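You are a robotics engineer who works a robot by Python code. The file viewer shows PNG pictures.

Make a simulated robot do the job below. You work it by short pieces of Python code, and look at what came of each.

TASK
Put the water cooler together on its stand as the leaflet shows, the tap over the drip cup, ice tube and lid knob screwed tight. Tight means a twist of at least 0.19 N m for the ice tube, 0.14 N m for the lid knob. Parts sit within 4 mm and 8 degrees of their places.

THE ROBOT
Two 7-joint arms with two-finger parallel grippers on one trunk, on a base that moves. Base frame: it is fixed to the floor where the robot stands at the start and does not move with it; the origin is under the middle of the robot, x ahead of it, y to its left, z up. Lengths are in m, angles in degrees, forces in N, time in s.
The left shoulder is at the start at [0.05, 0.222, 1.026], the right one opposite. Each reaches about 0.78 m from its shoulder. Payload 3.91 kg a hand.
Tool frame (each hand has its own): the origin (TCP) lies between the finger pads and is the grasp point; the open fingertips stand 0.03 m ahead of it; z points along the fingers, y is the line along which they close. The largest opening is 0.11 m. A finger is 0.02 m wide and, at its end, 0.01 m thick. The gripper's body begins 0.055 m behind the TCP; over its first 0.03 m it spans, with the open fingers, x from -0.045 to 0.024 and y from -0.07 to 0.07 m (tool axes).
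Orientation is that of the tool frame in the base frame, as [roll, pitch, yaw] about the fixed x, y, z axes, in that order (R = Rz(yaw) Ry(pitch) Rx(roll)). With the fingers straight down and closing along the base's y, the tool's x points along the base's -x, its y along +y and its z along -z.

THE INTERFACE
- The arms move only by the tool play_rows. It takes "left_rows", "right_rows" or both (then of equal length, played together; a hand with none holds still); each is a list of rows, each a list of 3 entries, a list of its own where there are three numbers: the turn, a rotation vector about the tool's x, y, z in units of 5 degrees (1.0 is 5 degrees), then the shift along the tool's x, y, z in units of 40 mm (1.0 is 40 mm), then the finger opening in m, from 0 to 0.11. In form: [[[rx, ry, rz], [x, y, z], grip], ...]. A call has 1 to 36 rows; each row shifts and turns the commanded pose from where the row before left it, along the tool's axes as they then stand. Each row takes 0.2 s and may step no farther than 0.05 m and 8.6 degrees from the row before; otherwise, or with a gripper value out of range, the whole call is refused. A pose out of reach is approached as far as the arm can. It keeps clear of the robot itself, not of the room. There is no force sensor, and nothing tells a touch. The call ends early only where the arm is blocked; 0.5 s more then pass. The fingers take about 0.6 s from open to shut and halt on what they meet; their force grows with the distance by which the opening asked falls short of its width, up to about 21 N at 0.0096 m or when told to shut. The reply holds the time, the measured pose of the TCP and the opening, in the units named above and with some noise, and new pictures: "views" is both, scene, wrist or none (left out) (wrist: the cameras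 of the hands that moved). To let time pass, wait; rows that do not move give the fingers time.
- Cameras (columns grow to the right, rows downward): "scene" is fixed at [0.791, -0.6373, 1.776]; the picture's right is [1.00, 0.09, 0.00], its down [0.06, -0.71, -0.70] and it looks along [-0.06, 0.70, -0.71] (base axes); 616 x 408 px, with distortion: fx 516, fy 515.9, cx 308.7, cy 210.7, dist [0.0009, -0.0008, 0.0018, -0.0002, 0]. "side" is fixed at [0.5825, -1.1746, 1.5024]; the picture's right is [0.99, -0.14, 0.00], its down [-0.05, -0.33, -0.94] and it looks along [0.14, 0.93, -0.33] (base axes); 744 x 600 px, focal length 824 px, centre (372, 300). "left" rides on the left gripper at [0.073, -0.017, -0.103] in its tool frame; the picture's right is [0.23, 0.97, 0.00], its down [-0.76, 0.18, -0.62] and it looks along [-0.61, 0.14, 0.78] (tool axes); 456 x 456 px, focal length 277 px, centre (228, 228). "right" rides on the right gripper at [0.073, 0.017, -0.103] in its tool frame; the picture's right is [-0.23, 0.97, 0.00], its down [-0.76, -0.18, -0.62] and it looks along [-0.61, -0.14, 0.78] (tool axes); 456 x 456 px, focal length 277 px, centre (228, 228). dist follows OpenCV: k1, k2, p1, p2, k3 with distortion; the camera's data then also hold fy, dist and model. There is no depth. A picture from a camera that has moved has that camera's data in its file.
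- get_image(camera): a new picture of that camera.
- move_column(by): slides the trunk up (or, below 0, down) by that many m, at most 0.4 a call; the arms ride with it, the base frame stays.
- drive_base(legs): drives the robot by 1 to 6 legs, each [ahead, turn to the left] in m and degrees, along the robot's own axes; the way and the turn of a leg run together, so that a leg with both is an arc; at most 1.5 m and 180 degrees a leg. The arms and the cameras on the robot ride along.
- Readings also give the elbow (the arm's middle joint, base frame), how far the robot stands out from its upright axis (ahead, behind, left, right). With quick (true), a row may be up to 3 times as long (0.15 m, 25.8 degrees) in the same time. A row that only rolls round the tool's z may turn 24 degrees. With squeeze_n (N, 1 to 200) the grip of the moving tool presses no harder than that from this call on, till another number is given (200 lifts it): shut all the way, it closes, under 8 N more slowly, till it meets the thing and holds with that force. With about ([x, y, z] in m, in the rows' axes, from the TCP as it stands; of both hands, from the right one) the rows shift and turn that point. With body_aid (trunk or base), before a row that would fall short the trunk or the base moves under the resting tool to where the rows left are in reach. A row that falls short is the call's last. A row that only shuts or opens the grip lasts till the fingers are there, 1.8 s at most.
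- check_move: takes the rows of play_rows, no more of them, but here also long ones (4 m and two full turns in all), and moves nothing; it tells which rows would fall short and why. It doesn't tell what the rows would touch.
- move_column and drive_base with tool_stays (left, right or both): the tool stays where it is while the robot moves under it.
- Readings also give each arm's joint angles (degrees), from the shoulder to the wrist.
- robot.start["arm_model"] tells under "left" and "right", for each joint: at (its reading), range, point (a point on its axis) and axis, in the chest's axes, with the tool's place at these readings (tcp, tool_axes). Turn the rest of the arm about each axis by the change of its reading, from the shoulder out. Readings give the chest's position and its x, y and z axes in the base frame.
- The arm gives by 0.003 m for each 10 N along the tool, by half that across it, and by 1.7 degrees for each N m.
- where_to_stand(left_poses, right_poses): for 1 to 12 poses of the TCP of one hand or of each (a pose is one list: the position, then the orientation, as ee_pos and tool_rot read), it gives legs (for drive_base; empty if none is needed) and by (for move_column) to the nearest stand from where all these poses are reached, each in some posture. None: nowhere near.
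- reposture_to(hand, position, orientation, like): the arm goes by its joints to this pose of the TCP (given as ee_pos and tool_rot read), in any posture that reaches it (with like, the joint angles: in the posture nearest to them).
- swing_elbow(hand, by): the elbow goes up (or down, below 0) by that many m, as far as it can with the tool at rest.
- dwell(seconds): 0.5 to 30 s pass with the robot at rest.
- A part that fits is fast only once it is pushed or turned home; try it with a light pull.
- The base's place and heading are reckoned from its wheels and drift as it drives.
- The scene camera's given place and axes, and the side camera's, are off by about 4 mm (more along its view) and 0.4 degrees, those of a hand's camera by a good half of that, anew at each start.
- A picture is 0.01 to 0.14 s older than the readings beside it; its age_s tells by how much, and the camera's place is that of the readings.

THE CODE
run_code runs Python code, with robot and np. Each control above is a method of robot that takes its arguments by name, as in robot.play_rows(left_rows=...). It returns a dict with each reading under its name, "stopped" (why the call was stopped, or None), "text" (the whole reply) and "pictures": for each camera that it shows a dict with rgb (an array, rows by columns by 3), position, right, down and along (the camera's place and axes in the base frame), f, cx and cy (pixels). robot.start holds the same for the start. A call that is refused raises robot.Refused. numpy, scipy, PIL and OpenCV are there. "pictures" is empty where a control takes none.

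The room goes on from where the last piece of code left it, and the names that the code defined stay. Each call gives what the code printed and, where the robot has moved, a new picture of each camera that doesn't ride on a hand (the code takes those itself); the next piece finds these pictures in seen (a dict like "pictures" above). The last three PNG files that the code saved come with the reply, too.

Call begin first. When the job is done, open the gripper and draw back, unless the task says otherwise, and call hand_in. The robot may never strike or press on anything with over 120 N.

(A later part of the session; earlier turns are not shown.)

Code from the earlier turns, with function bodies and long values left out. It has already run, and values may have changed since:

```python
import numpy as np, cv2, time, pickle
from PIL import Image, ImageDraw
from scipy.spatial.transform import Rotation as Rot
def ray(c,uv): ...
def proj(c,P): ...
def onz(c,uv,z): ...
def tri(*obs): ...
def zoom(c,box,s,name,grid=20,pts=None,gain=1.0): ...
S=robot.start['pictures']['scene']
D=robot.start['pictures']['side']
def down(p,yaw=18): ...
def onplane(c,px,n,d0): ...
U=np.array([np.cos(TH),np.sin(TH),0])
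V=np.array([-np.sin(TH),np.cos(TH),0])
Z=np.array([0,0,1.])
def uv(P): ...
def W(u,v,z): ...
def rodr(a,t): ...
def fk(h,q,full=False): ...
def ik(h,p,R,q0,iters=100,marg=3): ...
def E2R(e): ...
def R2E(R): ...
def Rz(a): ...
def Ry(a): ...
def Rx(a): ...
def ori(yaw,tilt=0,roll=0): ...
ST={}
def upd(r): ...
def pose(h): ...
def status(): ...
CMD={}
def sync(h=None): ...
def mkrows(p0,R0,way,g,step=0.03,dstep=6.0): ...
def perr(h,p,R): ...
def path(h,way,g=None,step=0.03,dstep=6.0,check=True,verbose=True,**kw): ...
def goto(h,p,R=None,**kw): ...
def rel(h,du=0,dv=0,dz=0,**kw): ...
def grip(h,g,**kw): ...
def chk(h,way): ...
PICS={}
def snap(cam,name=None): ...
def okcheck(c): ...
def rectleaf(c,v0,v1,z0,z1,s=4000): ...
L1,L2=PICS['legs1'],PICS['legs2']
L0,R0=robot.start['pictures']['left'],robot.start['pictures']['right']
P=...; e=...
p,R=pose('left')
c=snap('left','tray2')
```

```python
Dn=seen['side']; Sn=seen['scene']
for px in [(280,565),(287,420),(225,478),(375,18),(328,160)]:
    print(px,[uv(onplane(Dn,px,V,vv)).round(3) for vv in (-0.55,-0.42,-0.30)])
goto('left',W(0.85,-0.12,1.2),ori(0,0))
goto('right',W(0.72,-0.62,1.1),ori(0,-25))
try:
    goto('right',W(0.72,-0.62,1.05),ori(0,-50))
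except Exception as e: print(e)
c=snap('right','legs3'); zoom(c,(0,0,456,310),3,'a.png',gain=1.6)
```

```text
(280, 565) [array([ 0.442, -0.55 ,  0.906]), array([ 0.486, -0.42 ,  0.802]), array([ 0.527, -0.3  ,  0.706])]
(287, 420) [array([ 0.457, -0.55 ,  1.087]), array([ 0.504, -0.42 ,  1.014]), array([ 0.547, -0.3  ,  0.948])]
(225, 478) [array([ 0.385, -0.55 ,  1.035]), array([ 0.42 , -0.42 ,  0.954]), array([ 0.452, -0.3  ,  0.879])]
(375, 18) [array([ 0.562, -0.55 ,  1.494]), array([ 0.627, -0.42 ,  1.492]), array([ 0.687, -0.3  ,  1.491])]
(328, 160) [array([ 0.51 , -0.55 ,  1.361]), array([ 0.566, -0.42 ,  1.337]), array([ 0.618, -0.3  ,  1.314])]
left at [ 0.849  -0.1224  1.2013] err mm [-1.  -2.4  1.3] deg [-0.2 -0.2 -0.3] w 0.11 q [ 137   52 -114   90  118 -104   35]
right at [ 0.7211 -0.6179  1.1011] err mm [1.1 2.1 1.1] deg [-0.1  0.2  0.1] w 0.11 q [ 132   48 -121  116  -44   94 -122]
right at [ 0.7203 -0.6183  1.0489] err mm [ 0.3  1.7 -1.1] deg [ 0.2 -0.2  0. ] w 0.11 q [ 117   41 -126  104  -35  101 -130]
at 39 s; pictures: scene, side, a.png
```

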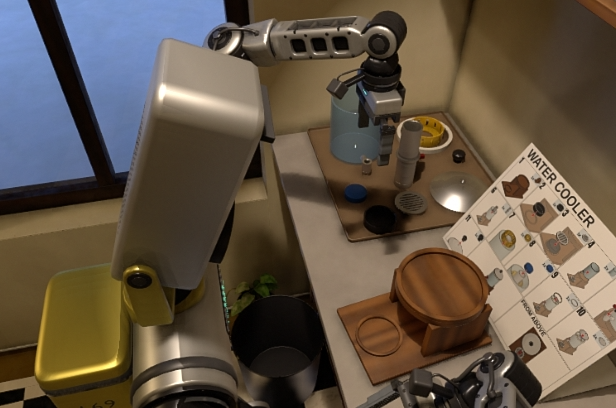

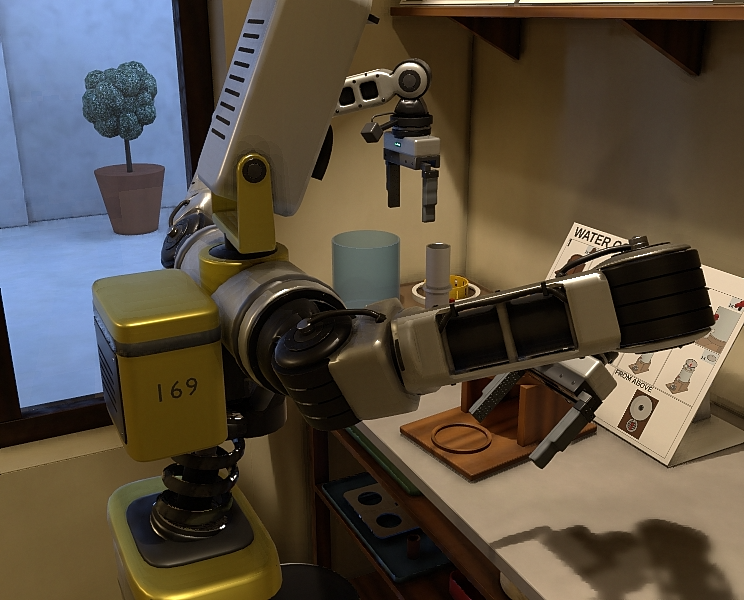

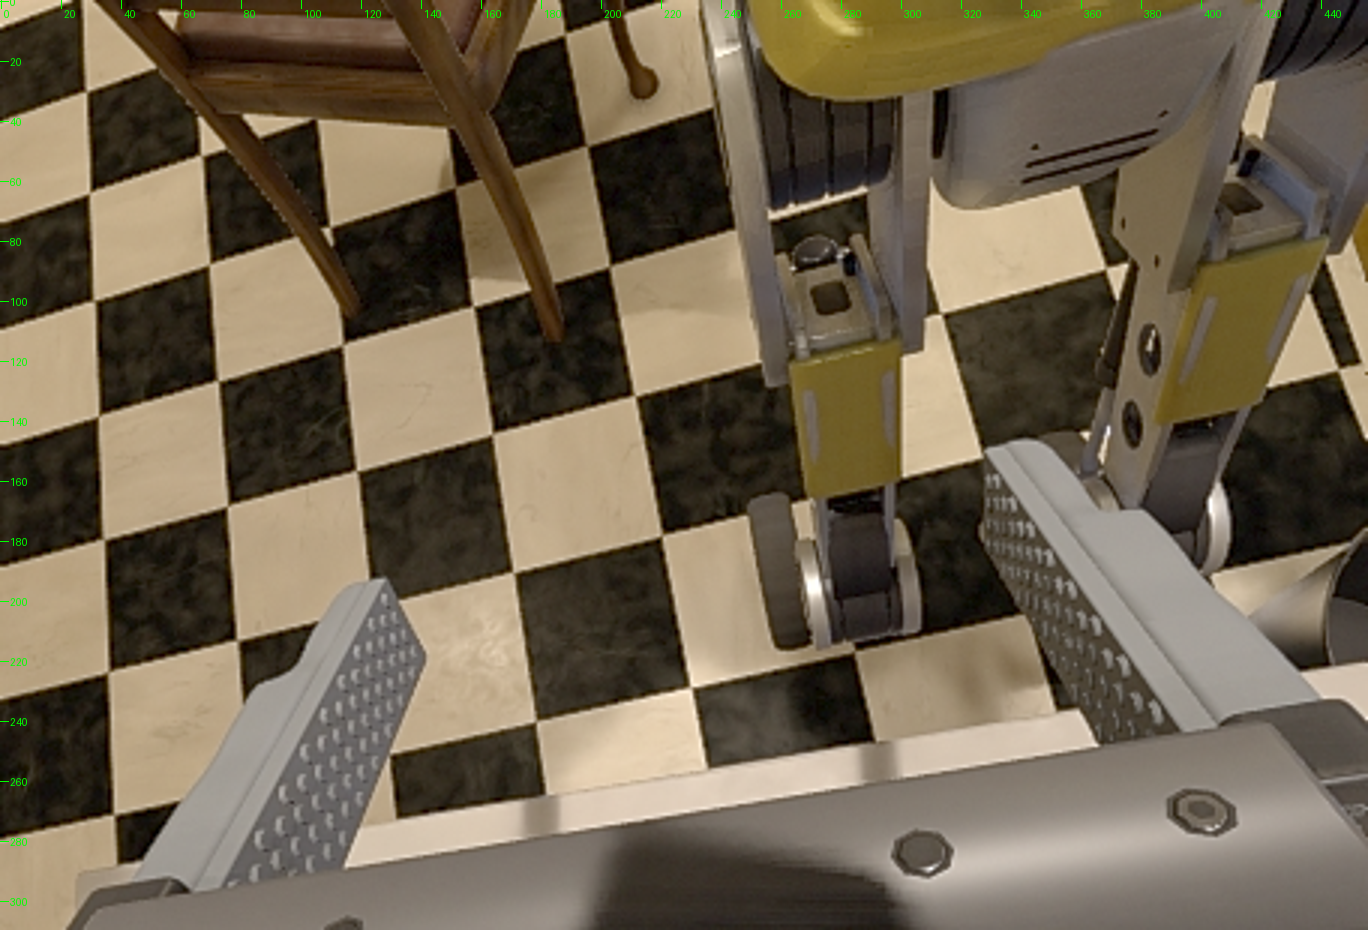

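```python
CAM0={'left':np.array([0.073,-0.017,-0.103]),'right':np.array([0.073,0.017,-0.103])}
def lookpose(h,T,R,d,ang=20):
    dv=np.array([-np.sin(np.radians(ang)),0.0,np.cos(np.radians(ang))])
    cam=T-R@dv*d
    return cam-R@CAM0[h]
LOG=[]
def shot(h,name=None,wait=0.5):
    r=upd(robot.dwell(seconds=wait)); p,R=pose(h)
    c=snap(h,name); c['tcp']=p; c['R']=R; c['hand']=h; c['w']=ST[h+'_gripper_width']; c['cmd']=CMD[h]; LOG.append(c); return c
goto('right',W(0.74,-0.64,1.12),ori(0,-20))
goto('right',W(0.76,-0.70,1.2),ori(0,0))
T=W(1.125,-0.30,1.03)
CAL={'left':[],'right':[]}
for (yaw,tilt,roll,d) in [(0,25,0,0.3),(-25,30,0,0.28),(-40,45,0,0.3),(-20,45,-50,0.28),(-20,35,-90,0.3),(-10,50,-40,0.25),(-10,55,0,0.25),(-20,40,50,0.28),(-20,30,90,0.3),(0,15,45,0.3),(10,15,0,0.27)]:
    R=ori(yaw,tilt,roll); p=lookpose('left',T,R,d)
    print(uv(p).round(3),end=' ')
    try: goto('left',p,R)
    except RuntimeError: continue
    c=shot('left'); CAL['left'].append(c)
    print('   ',c['R'].T@(c['position']-c['tcp']), (c['position']-R@CAM0['left']-p)*1000)
Image.fromarray(np.vstack([np.hstack([c['rgb'][:300] for c in (CAL['left']*2)[i:i+4]]) for i in (0,4,8)])).save('a.png')
```

```text
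right at [ 0.7397 -0.6396  1.1208] err mm [-0.3  0.4  0.8] deg [ 0.1 -0.3  0.1] w 0.11 q [ 136   51 -121  114  -46   97 -125]
right at [ 0.7592 -0.7001  1.2026] err mm [-0.8 -0.1  2.6] deg [-0.2 -0.2 -0. ] w 0.11 q [ 148   62 -116  112  -56  105 -131]
[ 1.023 -0.283  1.18 ] left at [ 1.0226 -0.2863  1.1815] err mm [ 0.1 -3.3  1.9] deg [-0.2 -0.1 -0.1] w 0.11 q [ 122   21 -111   67  104  -76   43]
    [ 0.0735 -0.0155 -0.1042] [-1.0995 -1.1289  2.768 ]
[ 1.042 -0.242  1.157] left at [ 1.0421 -0.2451  1.1598] err mm [ 0.3 -2.7  2.5] deg [-0.1 -0.3 -0.3] w 0.11 q [ 116   32 -106   68  106  -66   10]
    [ 0.0719 -0.0163 -0.102 ] [ 2.3646 -1.7819  1.6195]
[ 1.023 -0.192  1.136] left at [ 1.0222 -0.1944  1.1376] err mm [-0.8 -2.2  2. ] deg [-0.  -0.4  0. ] w 0.11 q [ 109   51 -101   82  110  -51  -12]
    [ 0.0743 -0.0164 -0.1029] [-0.4709 -1.6572  0.6145]
[ 0.998 -0.261  1.124] left at [ 0.9986 -0.2613  1.1256] err mm [ 0.6 -0.5  1.9] deg [ 0.  -0.1  0.1] w 0.11 q [ 119   44 -113   99   81  -48   93]
    [ 0.074  -0.016  -0.1021] [ 0.249  -0.3718  0.5777]
[ 1.005 -0.288  1.167] left at [ 1.0049 -0.2896  1.1676] err mm [-0.4 -1.6  0.8] deg [-0.3  0.  -0.1] w 0.11 q [ 120   33 -107   85   98  -62  122]
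    [ 0.0722 -0.0171 -0.1013] [ 0.8198 -0.4087 -0.4253]
[ 1.013 -0.275  1.099] left at [ 1.014  -0.2759  1.1024] err mm [ 0.7 -0.7  3.3] deg [-0.  -0.2 -0.1] w 0.11 q [ 119   37 -120  101   63  -46  110]
    [ 0.0739 -0.0152 -0.1013] [1.0361 0.1873 0.6707]
[ 1.014 -0.263  1.095] left at [ 1.0138 -0.2657  1.0975] err mm [-0.6 -2.5  2.1] deg [ 0.2 -0.3  0.2] w 0.11 q [ 121   38 -126  104   52  -42   80]
    [ 0.0727 -0.0134 -0.1016] [0.9936 0.6571 0.8952]
[ 1.037 -0.238  1.152] left at [ 1.0374 -0.2379  1.1533] err mm [ 0.6 -0.2  1.7] deg [-0.4 -0.   0.1] w 0.11 q [ 122   37 -117   82  102  -50  -26]
    [ 0.0732 -0.018  -0.1025] [ 0.1517 -0.4033  0.6111]
[ 1.065 -0.247  1.193] left at [ 1.0653 -0.2465  1.1951] err mm [0.4 0.2 1.7] deg [-0.5  0.3 -0.3] w 0.11 q [ 118   24 -109   55  111  -70  -81]
    [ 0.0725 -0.019  -0.1028] [-1.0576  0.632   0.0607]
[ 1.07  -0.267  1.201] CHECK FAILED left hand would fall short: row 11 (row 11: the arm is stretched; short by 0.002 m and 5.0 degrees; the last pose is in reach with the trunk moved by 0.05 m; with body_aid the robot looks for a place from which the rows are in reach)
[ 1.065 -0.293  1.171] left at [ 1.0654 -0.2948  1.1721] err mm [ 0.2 -1.5  1.5] deg [-0.2 -0.   0. ] w 0.11 q [ 113   -2 -119   19  118  -89   28]
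    [ 0.0723 -0.0142 -0.1032] [-0.0354  1.4967  1.9289]
at 68 s; pictures: scene, side, a.png
```

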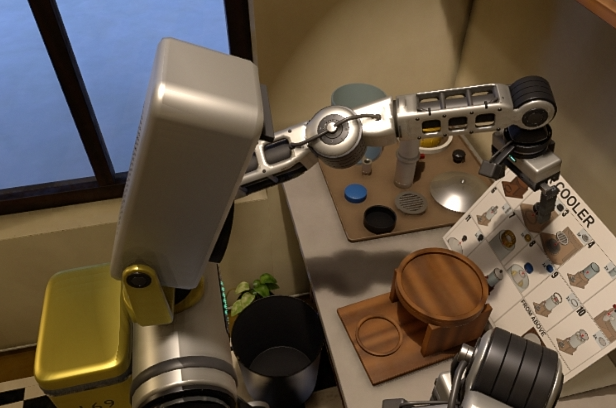

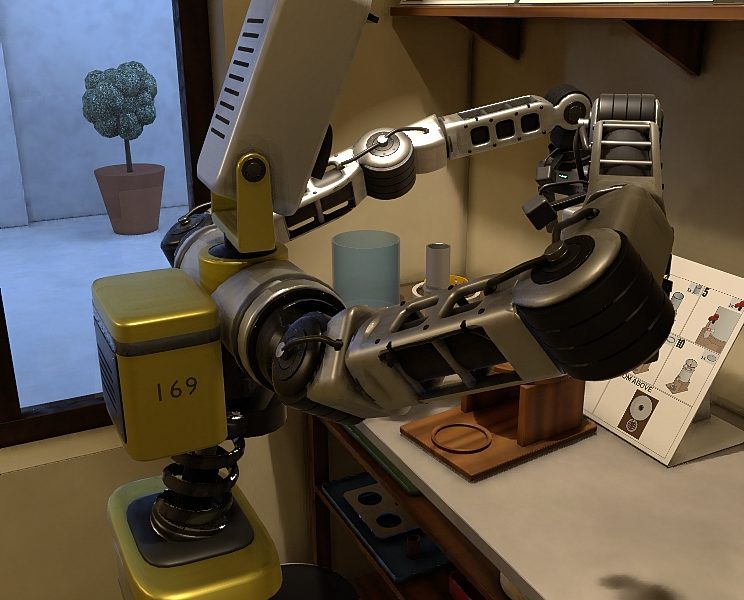

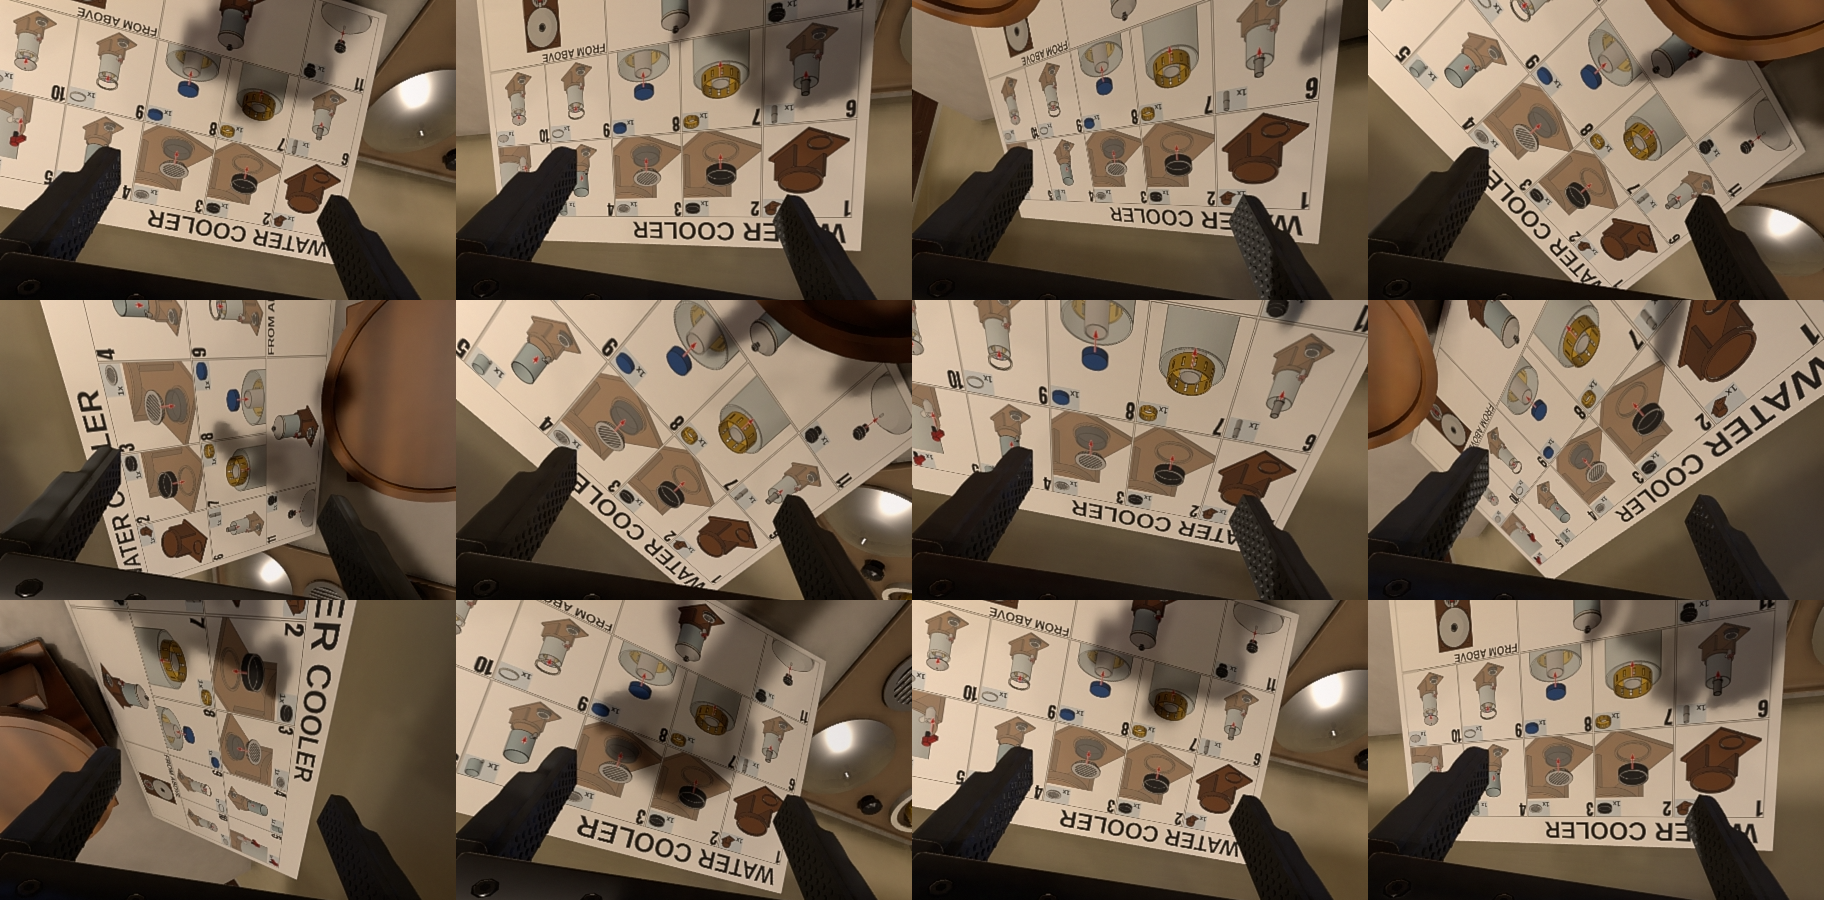

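```python
goto('left',W(0.95,-0.25,1.18),ori(0,30))
t0=time.time()
A=[];B=[];C=[];Q=[]
for i in range(12):
    r=upd(robot.dwell(seconds=0.5)); p,R=pose('left'); c=snap('left')
    A.append(np.r_[p,np.degrees(Rot.from_matrix(R@CMD['left'][1].T).as_rotvec())]); B.append(np.r_[c['position'],c['along']]); Q.append(ST['left_joint angles'])
A=np.array(A);B=np.array(B);Q=np.array(Q)
print(time.time()-t0); print(A,B,Q,sep='\n'); print(A.std(0),B.std(0),Q.std(0))
```

```text
left at [ 0.9501 -0.2503  1.1827] err mm [ 0.1 -0.3  2.7] deg [-0.  -0.2  0. ] w 0.11 q [ 138   34 -124   96  104  -65   54]
9.942193508148193
[[ 0.9811  0.0591  1.1825 -0.1137  0.0677  0.1501]
 [ 0.9811  0.0592  1.1825 -0.1137  0.0677  0.1501]
 [ 0.9811  0.0592  1.1825 -0.1137  0.0677  0.1501]
 [ 0.9811  0.0592  1.1825 -0.1137  0.0677  0.1501]
 [ 0.9811  0.0592  1.1825 -0.1137  0.0677  0.1501]
 [ 0.9811  0.0592  1.1825 -0.1137  0.0677  0.1501]
 [ 0.9811  0.0592  1.1825 -0.1137  0.0677  0.1501]
 [ 0.9811  0.0592  1.1825 -0.1137  0.0677  0.1501]
 [ 0.9811  0.0592  1.1825 -0.1137  0.0677  0.1501]
 [ 0.9811  0.0592  1.1825 -0.1137  0.0677  0.1501]
 [ 0.9811  0.0592  1.1825 -0.1137  0.0677  0.1501]
 [ 0.9811  0.0592  1.1825 -0.1137  0.0677  0.1501]]
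[[ 0.879   0.0072  1.2335  0.8264  0.4211 -0.3738]
 [ 0.8791  0.0073  1.2335  0.8262  0.4212 -0.3741]
 [ 0.8791  0.0073  1.2335  0.8263  0.4212 -0.374 ]
 [ 0.8791  0.0073  1.2335  0.8263  0.4212 -0.3739]
 [ 0.8791  0.0073  1.2335  0.8263  0.4212 -0.374 ]
 [ 0.8791  0.0073  1.2335  0.8263  0.4212 -0.374 ]
 [ 0.8791  0.0073  1.2335  0.8263  0.4212 -0.374 ]
 [ 0.8791  0.0073  1.2335  0.8263  0.4212 -0.374 ]
 [ 0.8791  0.0073  1.2335  0.8263  0.4212 -0.374 ]
 [ 0.8791  0.0073  1.2335  0.8263  0.4212 -0.374 ]
 [ 0.8791  0.0073  1.2335  0.8263  0.4212 -0.374 ]
 [ 0.8791  0.0073  1.2335  0.8263  0.4212 -0.374 ]]
[[ 137.8   33.4 -123.8   95.2  104.1  -65.6   54.2]
 [ 137.8   33.3 -123.8   95.2  104.1  -65.6   54.2]
 [ 137.8   33.3 -123.8   95.2  104.1  -65.6   54.2]
 [ 137.8   33.3 -123.8   95.2  104.1  -65.6   54.2]
 [ 137.8   33.3 -123.8   95.2  104.1  -65.6   54.2]
 [ 137.8   33.3 -123.8   95.2  104.1  -65.6   54.2]
 [ 137.8   33.3 -123.8   95.2  104.1  -65.6   54.2]
 [ 137.8   33.3 -123.8   95.2  104.1  -65.6   54.2]
 [ 137.8   33.3 -123.8   95.2  104.1  -65.6   54.2]
 [ 137.8   33.3 -123.8   95.2  104.1  -65.6   54.2]
 [ 137.8   33.3 -123.8   95.2  104.1  -65.6   54.2]
 [ 137.8   33.3 -123.8   95.2  104.1  -65.6   54.2]]
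[0. 0. 0. 0. 0. 0.] [0.     0.     0.     0.     0.     0.0001] [0.     0.0276 0.     0.     0.     0.     0.    ]
at 76 s; pictures: scene, side
```

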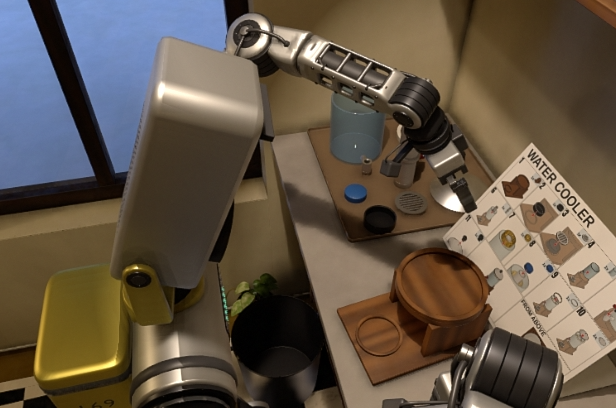

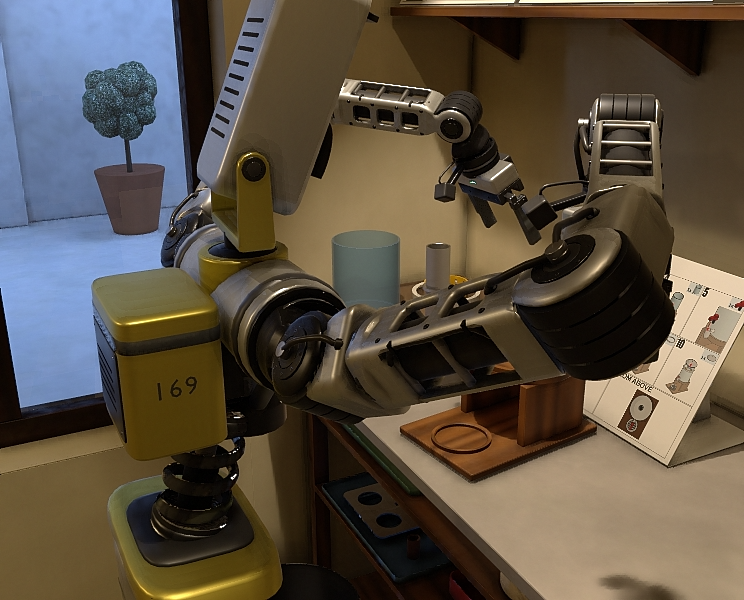

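```python
def shot(h,name=None,wait=0.5):
    r=upd(robot.dwell(seconds=wait)); p,R=pose(h)
    c=snap(h,name); c['tcp']=p; c['R']=R; c['hand']=h; c['w']=ST[h+'_gripper_width']; c['cmd']=CMD[h]; c['st']=dict(ST); LOG.append(c); return c
for (yaw,tilt,roll,d) in [(-10,30,-20,0.3),(-30,40,-70,0.28),(-30,50,20,0.28),(-10,35,70,0.28),(0,25,10,0.25)]:
    R=ori(yaw,tilt,roll); p=lookpose('left',T,R,d)
    try: goto('left',p,R,verbose=False)
    except RuntimeError: continue
    CAL['left'].append(shot('left'))
goto('left',W(0.88,-0.08,1.2),ori(0,15))
T=W(1.125,-0.38,1.03)
for (yaw,tilt,roll,d) in [(0,25,0,0.3),(25,30,0,0.28),(40,45,0,0.3),(20,45,50,0.28),(20,35,90,0.3),(10,50,40,0.25),(10,55,0,0.25),(20,40,-50,0.28),(20,35,-90,0.28),(0,25,-45,0.28),(-10,25,0,0.26),(10,30,20,0.3),(30,40,70,0.28)]:
    R=ori(yaw,tilt,roll); p=lookpose('right',T,R,d)
    try: goto('right',p,R)
    except RuntimeError: continue
    CAL['right'].append(shot('right'))
goto('right',W(0.85,-0.58,1.2),ori(0,20))
Image.fromarray(np.vstack([np.hstack([c['rgb'][:300] for c in (CAL['right']*2)[i:i+4]]) for i in (0,4,8)])).save('a.png')
```

```text
left at [ 0.8801 -0.0819  1.2   ] err mm [ 0.1 -1.9 -0. ] deg [ 0.  -0.1 -0.1] w 0.11 q [ 143   58 -122   93  109  -90   29]
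right at [ 1.0233 -0.3945  1.1793] err mm [ 0.7  2.5 -0.3] deg [-0.4 -0.  -0.1] w 0.11 q [ 120   -7 -113   42  -69   78 -134]
right at [ 1.0414 -0.4373  1.1567] err mm [-0.3  0.3 -0.6] deg [ 0.3 -0.3  0.3] w 0.11 q [ 117    9 -110   59  -71   63 -157]
right at [ 1.0234 -0.4851  1.1354] err mm [ 0.4  2.7 -0.2] deg [ 0.3 -0.1  0.3] w 0.11 q [ 114   31 -108   84  -78   42 -167]
right at [ 0.9986 -0.4191  1.1247] err mm [0.6 0.2 1. ] deg [ 0.1 -0.1 -0.1] w 0.11 q [ 122   16 -117   89  -99   46  -66]
right at [ 1.0048 -0.3921  1.1679] err mm [-0.5 -0.   1.1] deg [-0.2 -0.  -0. ] w 0.11 q [ 121    8 -109   70  -80   61  -46]
right at [ 1.0146 -0.4049  1.0971] err mm [ 1.2 -0.1 -2. ] deg [-0.2 -0.2 -0.1] w 0.11 q [ 122    7 -124   87 -110   47  -54]
right at [ 1.0145 -0.4157  1.0965] err mm [0.1 1.1 1.1] deg [-0.  -0.3 -0.1] w 0.11 q [ 123    8 -127   92 -121   46  -84]
CHECK FAILED right hand would fall short: row 9, 10 (row 9: joint 7 at its end (1 is at the shoulder); short by 0.004 m and 4.0 degrees; another posture of the arm reaches the last pose; with body_aid the robot looks for a place from which the rows are in reach)
CHECK FAILED right hand would fall short: row 10, 11, 12, 13, 14, 15, 16, 17 (row 10: joint 7 at its end (1 is at the shoulder); short by 0.005 m and 5.0 degrees; another posture of the arm reaches the last pose; with body_aid the robot looks for a place from which the rows are in reach)
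CHECK FAILED right hand would fall short: row 8 (row 8: joint 7 at its end (1 is at the shoulder); short by 0.011 m and 6.0 degrees; another posture of the arm reaches the last pose; with body_aid the robot looks for a place from which the rows are in reach)
right at [ 1.0496 -0.3839  1.1502] err mm [ 0.6 -0.1 -1.1] deg [0.2 0.3 0.1] w 0.11 q [ 109  -22 -113   13  -73   83 -136]
right at [ 1.0097 -0.4072  1.1687] err mm [ 0.5 -0.9  0.6] deg [-0.  -0.5 -0.1] w 0.11 q [ 122    4 -112   64  -76   68 -112]
right at [ 1.0127 -0.4261  1.1375] err mm [0.4 1.  0.1] deg [ 0.  -0.2  0.3] w 0.11 q [ 120   17 -114   80  -81   47  -75]
right at [ 0.85   -0.5816  1.2011] err mm [-0.  -1.6  1.1] deg [ 0.1 -0.1 -0.1] w 0.11 q [ 141   41 -112  108  -69   83 -118]
at 118 s; pictures: scene, side, a.png
```

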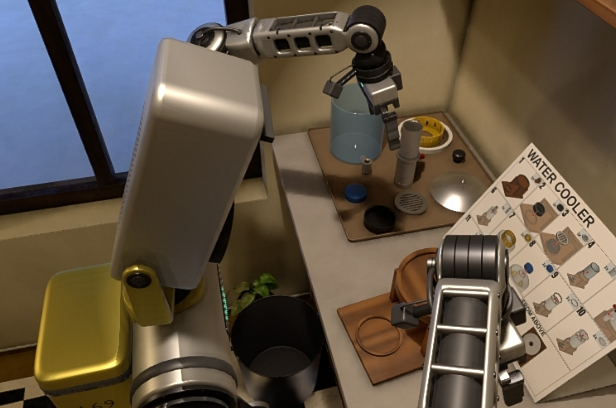

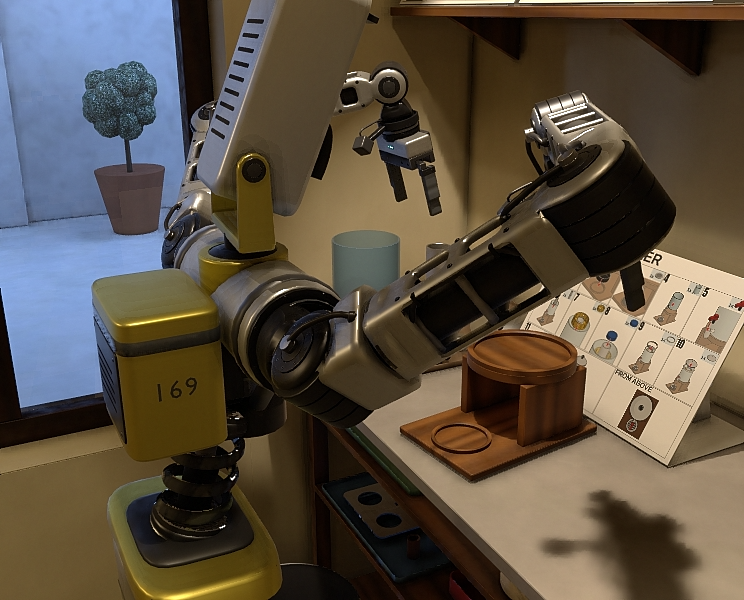

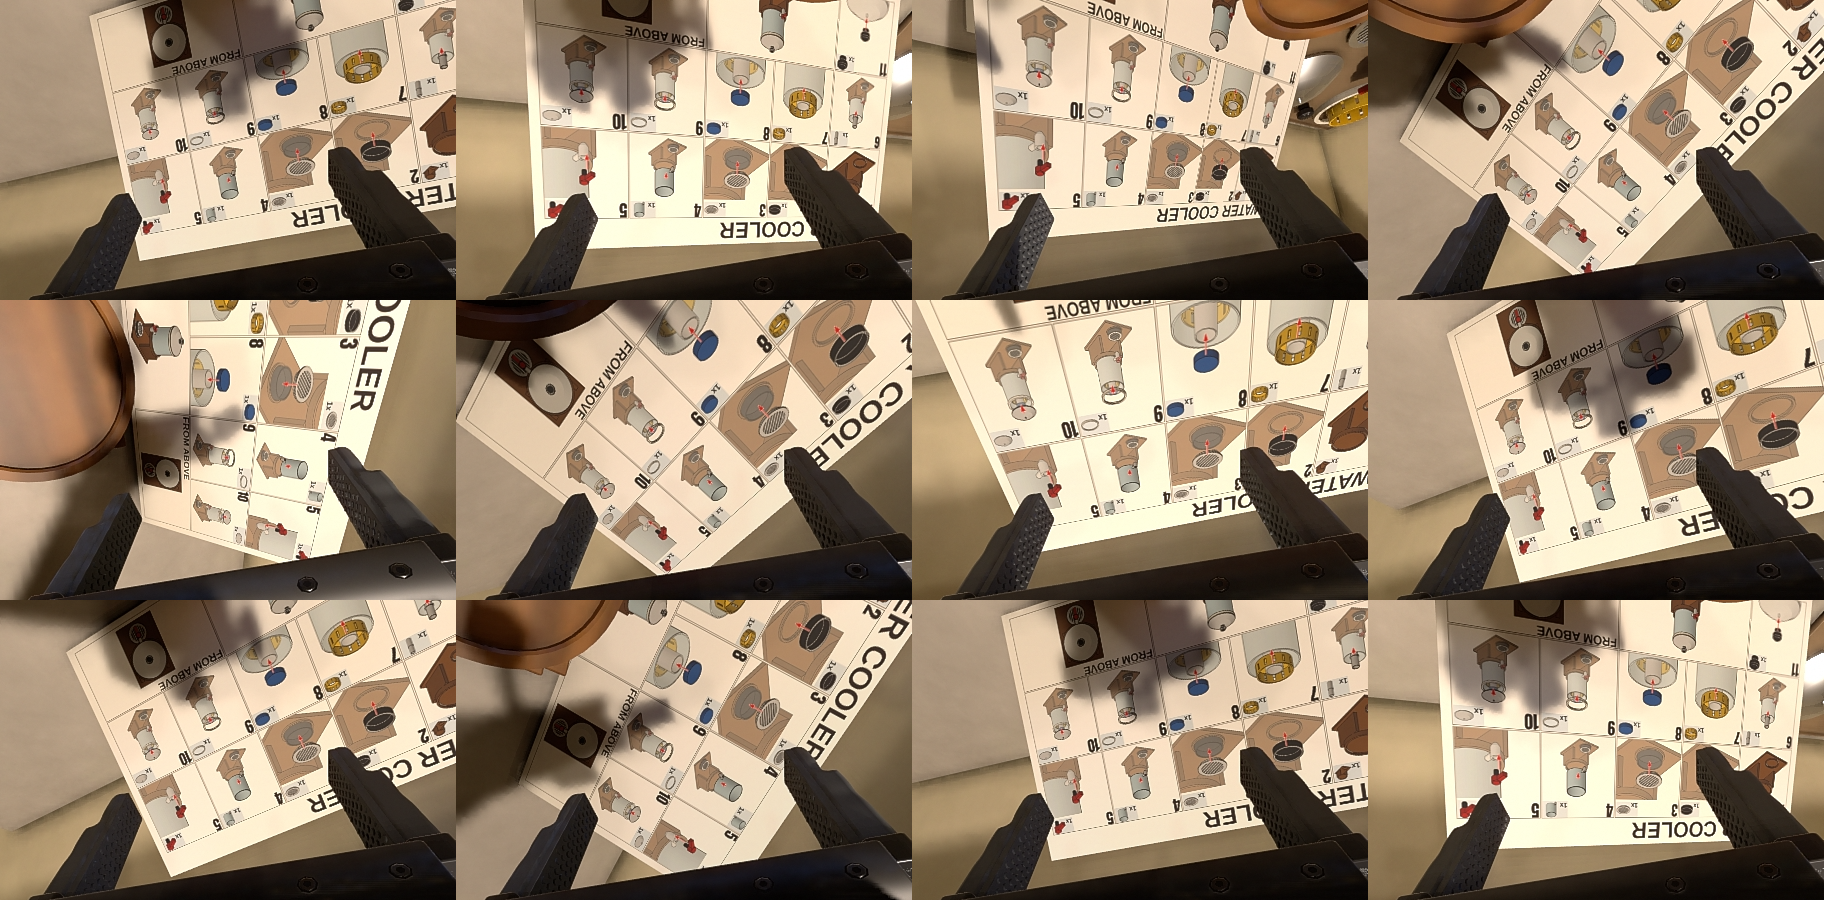

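```python
from scipy.optimize import least_squares
from scipy.sparse import lil_matrix
def fingermask(h):
    m=np.zeros((456,456),np.uint8)
    poly=np.array([(0,0),(455,0),(455,300),(420,290),(380,225),(345,188),(325,188),(310,220),(340,295),(85,258),(127,185),(127,143),(100,140),(78,165),(58,165),(0,225)])
    if h=='right': poly[:,0]=455-poly[:,0]
    cv2.fillPoly(m,[poly],255); return m
SC=1500
vs=np.arange(-0.135,-0.55,-1/SC); zs=np.arange(1.135,0.87,-0.89/SC)
vv,zz=np.meshgrid(vs,zs); GP=(1.045+(zz-0.87)*0.516)[...,None]*U+vv[...,None]*V+zz[...,None]*Z
views=CAL['left']+CAL['right']
def rect(c):
    px=proj(c,GP).astype(np.float32)
    g=cv2.cvtColor(c['rgb'],cv2.COLOR_RGB2GRAY).astype(np.float32)
    im=np.log(np.maximum(cv2.remap(g,px[...,0],px[...,1],cv2.INTER_CUBIC),0)+10)
    m=cv2.remap(fingermask(c['hand']),px[...,0],px[...,1],cv2.INTER_NEAREST)
    im=cv2.GaussianBlur(im,(0,0),1.2)-cv2.GaussianBlur(im,(0,0),6)
    return im,cv2.erode(m,np.ones((45,45),np.uint8),borderValue=0),px
RC=[rect(c) for c in views]
ref=1
pts=cv2.goodFeaturesToTrack(RC[ref][0],150,0.03,18,mask=RC[ref][1],blockSize=9)[:,0].astype(int)
OBS=[]
for j,(x,y) in enumerate(pts):
    if min(x,y)<26 or x>GP.shape[1]-27 or y>GP.shape[0]-27: continue
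    t=RC[ref][0][y-13:y+14,x-13:x+14]
    for i,(im,m,px) in enumerate(RC):
        if not m[y,x]: continue
        s=cv2.matchTemplate(im[y-25:y+26,x-25:x+26],t,cv2.TM_CCOEFF_NORMED)
        yy,xx=np.unravel_index(s.argmax(),s.shape)
        if s.max()<0.85 or min(yy,xx)==0 or max(yy,xx)==24: continue
        n=s[yy-1:yy+2,xx-1:xx+2]; g=np.array([n[1,2]-n[1,0],n[2,1]-n[0,1]])/2
        H=np.array([[n[1,2]+n[1,0]-2*n[1,1],(n[2,2]+n[0,0]-n[0,2]-n[2,0])/4],[0,n[2,1]+n[0,1]-2*n[1,1]]]); H[1,0]=H[0,1]
        o=-np.linalg.solve(H,g)
        if np.abs(o).max()>1: continue
        X,Y=x+xx-12+o[0],y+yy-12+o[1]
        q=cv2.remap(px,np.float32([[X]]),np.float32([[Y]]),cv2.INTER_LINEAR)[0,0]
        OBS.append((i,j,q[0],q[1]))
OBS=np.array(OBS); print(len(pts),len(OBS),np.bincount(OBS[:,0].astype(int)))
P0=np.array([GP[y,x] for x,y in pts])
def camR(c): return Rot.from_matrix(np.array([c['right'],c['down'],c['along']]).T).as_matrix()
nv=len(views); oi=OBS[:,0].astype(int); oj=OBS[:,1].astype(int)
C0=np.array([c['position'] for c in views]); RC0=np.array([camR(c) for c in views]); hs=np.array([c['hand']=='right' for c in views]).astype(int)
def unpack(x):
    m=x[:12].reshape(2,6); e=x[12:12+6*nv].reshape(nv,6); P=P0+x[12+6*nv:].reshape(-1,3)
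    Cp=C0+np.einsum('nij,nj->ni',RC0,m[hs,:3])+e[:,:3]
    Rr=Rot.from_rotvec(e[:,3:]).as_matrix()@RC0@Rot.from_rotvec(m[hs,3:]).as_matrix()
    return m,e,P,Cp,Rr
def res(x):
    m,e,P,Cp,Rr=unpack(x)
    q=np.einsum('nji,nj->ni',Rr[oi],P[oj]-Cp[oi]); r=(228+276.9*q[:,:2]/q[:,2:]-OBS[:,2:])/0.2
    r=np.sign(r)*np.sqrt(2*(np.sqrt(1+r*r)-1))
    return np.r_[r.ravel(),(e/np.r_[[0.0007]*3,[0.002]*3]).ravel(),(m/np.r_[[0.003]*3,[0.005]*3]).ravel(),((P-P0)/0.02).ravel()]
def gn(res,x,it=8,eps=1e-6):
    for k in range(it):
        r=res(x); J=np.array([(res(x+eps*np.eye(len(x))[i])-r)/eps for i in range(len(x))]).T
        dx=np.linalg.solve(J.T@J,-J.T@r); a=1
        while (res(x+a*dx)**2).sum()>(r**2).sum() and a>0.01: a/=2
        x=x+a*dx
    return x,J
x,J=gn(res,np.zeros(12+6*nv+P0.size),7)
m,e,P,Cp,Rr=unpack(x); sd=np.sqrt(np.diag(np.linalg.inv(J.T@J)))
print('rms px',np.sqrt(np.mean(res(x)[:2*len(OBS)]**2))*0.2)
print('mount mm',m[:,:3]*1000,'deg',np.degrees(m[:,3:]),'sd',sd[:12]*1000)
print('view err mm',e[:,:3].std(0)*1000,np.degrees(e[:,3:].std(0)))
```

```text
73 462 [58 72 17 34  0  0  0 43  6 32 51 40  2 46 59  0  0  0  0  0  0  0  0  0  2]
rms px 0.5739013799949965
mount mm [[ 0.909  -1.1286  2.8891]
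 [-1.6268  8.0857  4.8473]] deg [[-0.2943  0.0149 -0.0518]
 [-0.4041 -0.1746  0.1673]] sd [0.7095 0.9958 2.1567 1.778  2.7573 3.2682 2.0748 1.9304 2.5537 4.6175 4.6119 4.7939]
view err mm [0.6238 0.4853 0.9681] [0.0597 0.1187 0.0557]
at 118 s; pictures: none, as the robot has not moved
```

```python
def fitplane(P):
    Q=np.array([uv(p) for p in P]); A=np.c_[np.ones(len(Q)),Q[:,1]+0.34,Q[:,2]-1.0]
    w=np.ones(len(Q))
    for k in range(10):
        co=np.linalg.lstsq(A*w[:,None],Q[:,0]*w,rcond=None)[0]; r=Q[:,0]-A@co; w=1/np.sqrt(1+(r/0.001)**2)
    return co,r
def match(ref,SR=25,thr=0.8):
    pts=cv2.goodFeaturesToTrack(RC[ref][0],150,0.03,18,mask=RC[ref][1],blockSize=9)[:,0].astype(int)
    OBS=[]; B=13+SR
    pad=[np.pad(r[0],B) for r in RC]
    for j,(x,y) in enumerate(pts):
        t=pad[ref][y+B-13:y+B+14,x+B-13:x+B+14]
        for i,(im,m,px) in enumerate(RC):
            if not m[y,x]: continue
            s=cv2.matchTemplate(pad[i][y:y+2*B+1,x:x+2*B+1],t,cv2.TM_CCOEFF_NORMED)
            yy,xx=np.unravel_index(s.argmax(),s.shape)
            if s.max()<thr or min(yy,xx)==0 or max(yy,xx)==2*SR: continue
            n=s[yy-1:yy+2,xx-1:xx+2]; g=np.array([n[1,2]-n[1,0],n[2,1]-n[0,1]])/2
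            H=np.array([[n[1,2]+n[1,0]-2*n[1,1],(n[2,2]+n[0,0]-n[0,2]-n[2,0])/4],[0,n[2,1]+n[0,1]-2*n[1,1]]]); H[1,0]=H[0,1]
            o=-np.linalg.solve(H,g)
            if np.abs(o).max()>1: continue
            X,Y=x+xx-SR+o[0],y+yy-SR+o[1]
            q=cv2.remap(px,np.float32([[X]]),np.float32([[Y]]),cv2.INTER_LINEAR)[0,0]
            OBS.append((i,j,q[0],q[1]))
    return pts,np.array(OBS)
pts,OBS=match(1,40); print(np.bincount(OBS[:,0].astype(int)))
PP=[]
for j in range(len(pts)):
    o=OBS[OBS[:,1]==j]
    if len(o)>6:
        P,e=tri(*[(views[int(a[0])],a[2:]) for a in o]); 
        if np.median(np.abs(e))<3: PP.append(P)
co,r=fitplane(PP); print(len(PP),co,np.median(np.abs(r)))
Image.fromarray(np.clip(128+200*np.hstack([RC[i][0] for i in (1,4,16)]),0,255).astype(np.uint8)).save('a.png')
```

```text
[63 73 67 41 44 39 52 46 57 54 57 40 59 48 61 41 45  7 39 37 30 31 33 39 39]
72 [1.1399 0.0063 0.5724] 0.0005976701481711366
at 118 s; pictures: a.png
```

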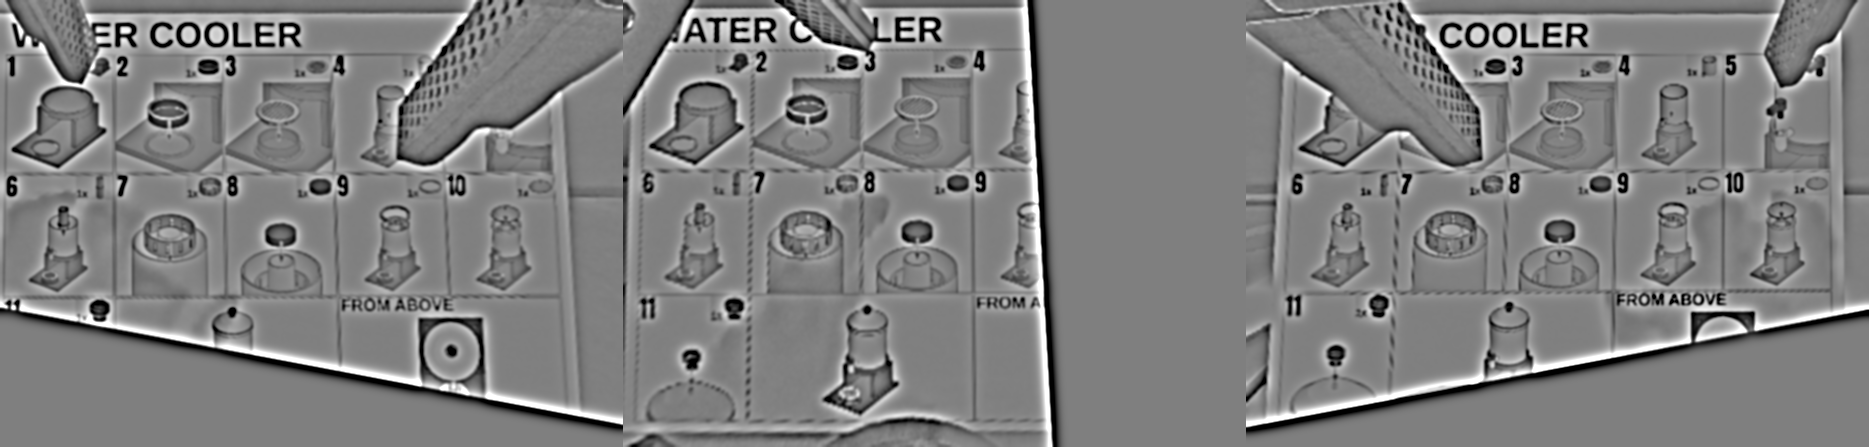

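```python
vs=np.arange(-0.10,-0.56,-1/SC); zs=np.arange(1.125,0.85,-0.87/SC)
vv,zz=np.meshgrid(vs,zs); GP=(co[0]+co[1]*(vv+0.34)+(zz-1.0)*co[2])[...,None]*U+vv[...,None]*V+zz[...,None]*Z
RC=[rect(c) for c in views]
pa,Oa=match(1,10,0.85); pb,Ob=match(15,10,0.85); Ob[:,1]+=len(pa)
pts=np.vstack([pa,pb]); OBS=np.vstack([Oa,Ob])
P0=np.array([GP[y,x] for x,y in pts]); oi=OBS[:,0].astype(int); oj=OBS[:,1].astype(int); print(np.bincount(oi))
x,J=gn(res,np.zeros(12+6*nv+P0.size),10)
m,e,P,Cp,Rr=unpack(x); sd=np.sqrt(np.diag(np.linalg.inv(J.T@J)))
print('rms px',np.sqrt(np.mean(res(x)[:2*len(OBS)]**2))*0.2)
print('mount mm',m[:,:3]*1000,'deg',np.degrees(m[:,3:]),'sd',sd[:12]*1000)
print('view err mm',e[:,:3].std(0)*1000,np.degrees(e[:,3:].std(0)))
print(fitplane(P)[0], np.median(np.abs(fitplane(P)[1])))
Image.fromarray(np.clip(128+200*np.hstack([RC[i][0] for i in (1,4,16)]),0,255).astype(np.uint8)).save('a.png')
# which pose source follows the true camera best
for h in ('left','right'):
    ids=[i for i,c in enumerate(views) if c['hand']==h]
    for nm,f in [('read',lambda c:(c['tcp'],c['R'])),('cmd',lambda c:c['cmd']),('cam',lambda c:(c['position'],camR(c)))]:
        d=np.array([f(views[i])[1].T@(Cp[i]-f(views[i])[0]) for i in ids]); rr=Rot.from_matrix([f(views[i])[1].T@Rr[i] for i in ids]); 
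        print(h,nm,d.mean(0),d.std(0)*1000,np.degrees((rr*rr.mean().inv()).as_rotvec().std(0)))
```

```text
[122 150 140  90  97  79 101 110  87  98 111  85 131 118 122 140 133 127 103 102  92 100 107 123 100]
rms px 0.07334247245784946
mount mm [[-0.0577 -2.7737  1.129 ]
 [ 1.1733 -0.8723 -5.3393]] deg [[-0.2459  0.1058 -0.0769]
 [ 0.092   0.0729 -0.0457]] sd [0.3232 0.5546 1.1453 0.7248 1.0687 1.1212 0.4283 0.627  1.1546 0.9393 1.1051 1.2098]
view err mm [0.7381 0.6067 0.6455] [0.0376 0.0633 0.0602]
[ 1.1395 -0.004   0.5788] 7.372042483899666e-05
left read [ 0.0745 -0.0166 -0.0998] [0.72   0.8916 0.5182] [0.1037 0.0698 0.0546]
left cmd [ 0.074  -0.0178 -0.1012] [0.9001 0.689  0.6483] [0.1599 0.2202 0.1299]
left cam [-0.0001 -0.0028  0.0011] [0.7634 0.583  0.8089] [0.0721 0.0692 0.0399]
right read [ 0.0762  0.0191 -0.1071] [0.8229 0.5685 0.8253] [0.0572 0.088  0.0406]
right cmd [ 0.076   0.0199 -0.1068] [0.9824 0.7283 0.4601] [0.1412 0.1067 0.11  ]
right cam [ 0.0012 -0.0009 -0.0054] [0.6315 0.5284 0.5415] [0.0385 0.0275 0.0562]
at 118 s; pictures: none, as the robot has not moved
```

```python
NOM={}
for h in ('left','right'):
    cs=[c for c in LOG if c['hand']==h]
    NOM[h]=(np.mean([c['R'].T@(c['position']-c['tcp']) for c in cs],0),Rot.from_matrix([c['R'].T@camR(c) for c in cs]).mean().as_matrix())
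    print(h,NOM[h][0],NOM[h][1].T)
NOM['left']=(np.array([0.073,-0.0168,-0.1027]),NOM['left'][1]); NOM['right']=(np.array([0.073,0.0168,-0.1027]),NOM['right'][1])
MT={}
for k,h in enumerate(('left','right')):
    MT[h]=(NOM[h][0]+NOM[h][1]@m[k,:3],NOM[h][1]@Rot.from_rotvec(m[k,3:]).as_matrix()); print(h,MT[h][0])
    ids=[i for i,c in enumerate(views) if c['hand']==h]
    E=[]
    for i in ids:
        c=views[i]; Rt=Rr[i]@MT[h][1].T; pt=Cp[i]-Rt@MT[h][0]
        Rc=camR(c)@NOM[h][1].T; pc=c['position']-Rc@NOM[h][0]
        E.append([c['tcp']-pt,pc-pt,c['cmd'][0]-pt])
    E=np.array(E)*1000; print('mean',E.mean(0)); Ez=E-E.mean(0); print(np.cov(Ez.transpose(1,0,2).reshape(3,-1)), Ez.mean(1).std(0),Ez[:,:2].mean(1).std(0))
def toolcam(h): 
    p,R=MT[h]; return dict(position=p,right=R[:,0],down=R[:,1],along=R[:,2],f=276.9,cx=228,cy=228)
ims=[]
for h,c in (('left',views[2]),('right',views[17])):
    pp=[]
    for s in(-1,1):
        for xx in (-0.01,0.01):
            for z_ in np.arange(-0.03,0.0301,0.005): pp.append([xx,s*0.055,z_])
        for xx in np.arange(-0.01,0.0101,0.002): pp.append([xx,s*0.055,0.03])
    ims.append(np.array(zoom(c,(70,130,390,260),5,None,pts=proj(toolcam(h),pp),gain=1.8)))
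Image.fromarray(np.vstack(ims)).save('a.png')
```

```text
left [ 0.0731 -0.0162 -0.1024] [[ 0.2273  0.9738 -0.    ]
 [-0.7617  0.1778 -0.623 ]
 [-0.6067  0.1416  0.7822]]
right [ 0.0725  0.0171 -0.1035] [[-0.2278  0.9737 -0.0003]
 [-0.7617 -0.1784 -0.6229]
 [-0.6066 -0.1417  0.7823]]
left [ 0.0744 -0.0172 -0.1001]
mean [[-0.029  -0.7238  0.3464]
 [-0.1749 -0.0029 -0.1061]
 [-0.1265  0.5149 -1.5574]]
[[ 0.4257 -0.0621 -0.0446]
 [-0.0621  0.5845 -0.0028]
 [-0.0446 -0.0028  0.3586]] [0.3439 0.2693 0.4289] [0.4837 0.4134 0.4947]
right [ 0.0766  0.0189 -0.1063]
mean [[-0.0596 -0.227  -0.9614]
 [ 0.1297 -0.0733  0.0086]
 [-0.1563 -1.0515 -1.31  ]]
[[ 0.4843 -0.0556  0.1657]
 [-0.0556  0.3323 -0.0272]
 [ 0.1657 -0.0272  0.3944]] [0.3722 0.3058 0.46  ] [0.3582 0.3379 0.5186]
at 118 s; pictures: a.png
```

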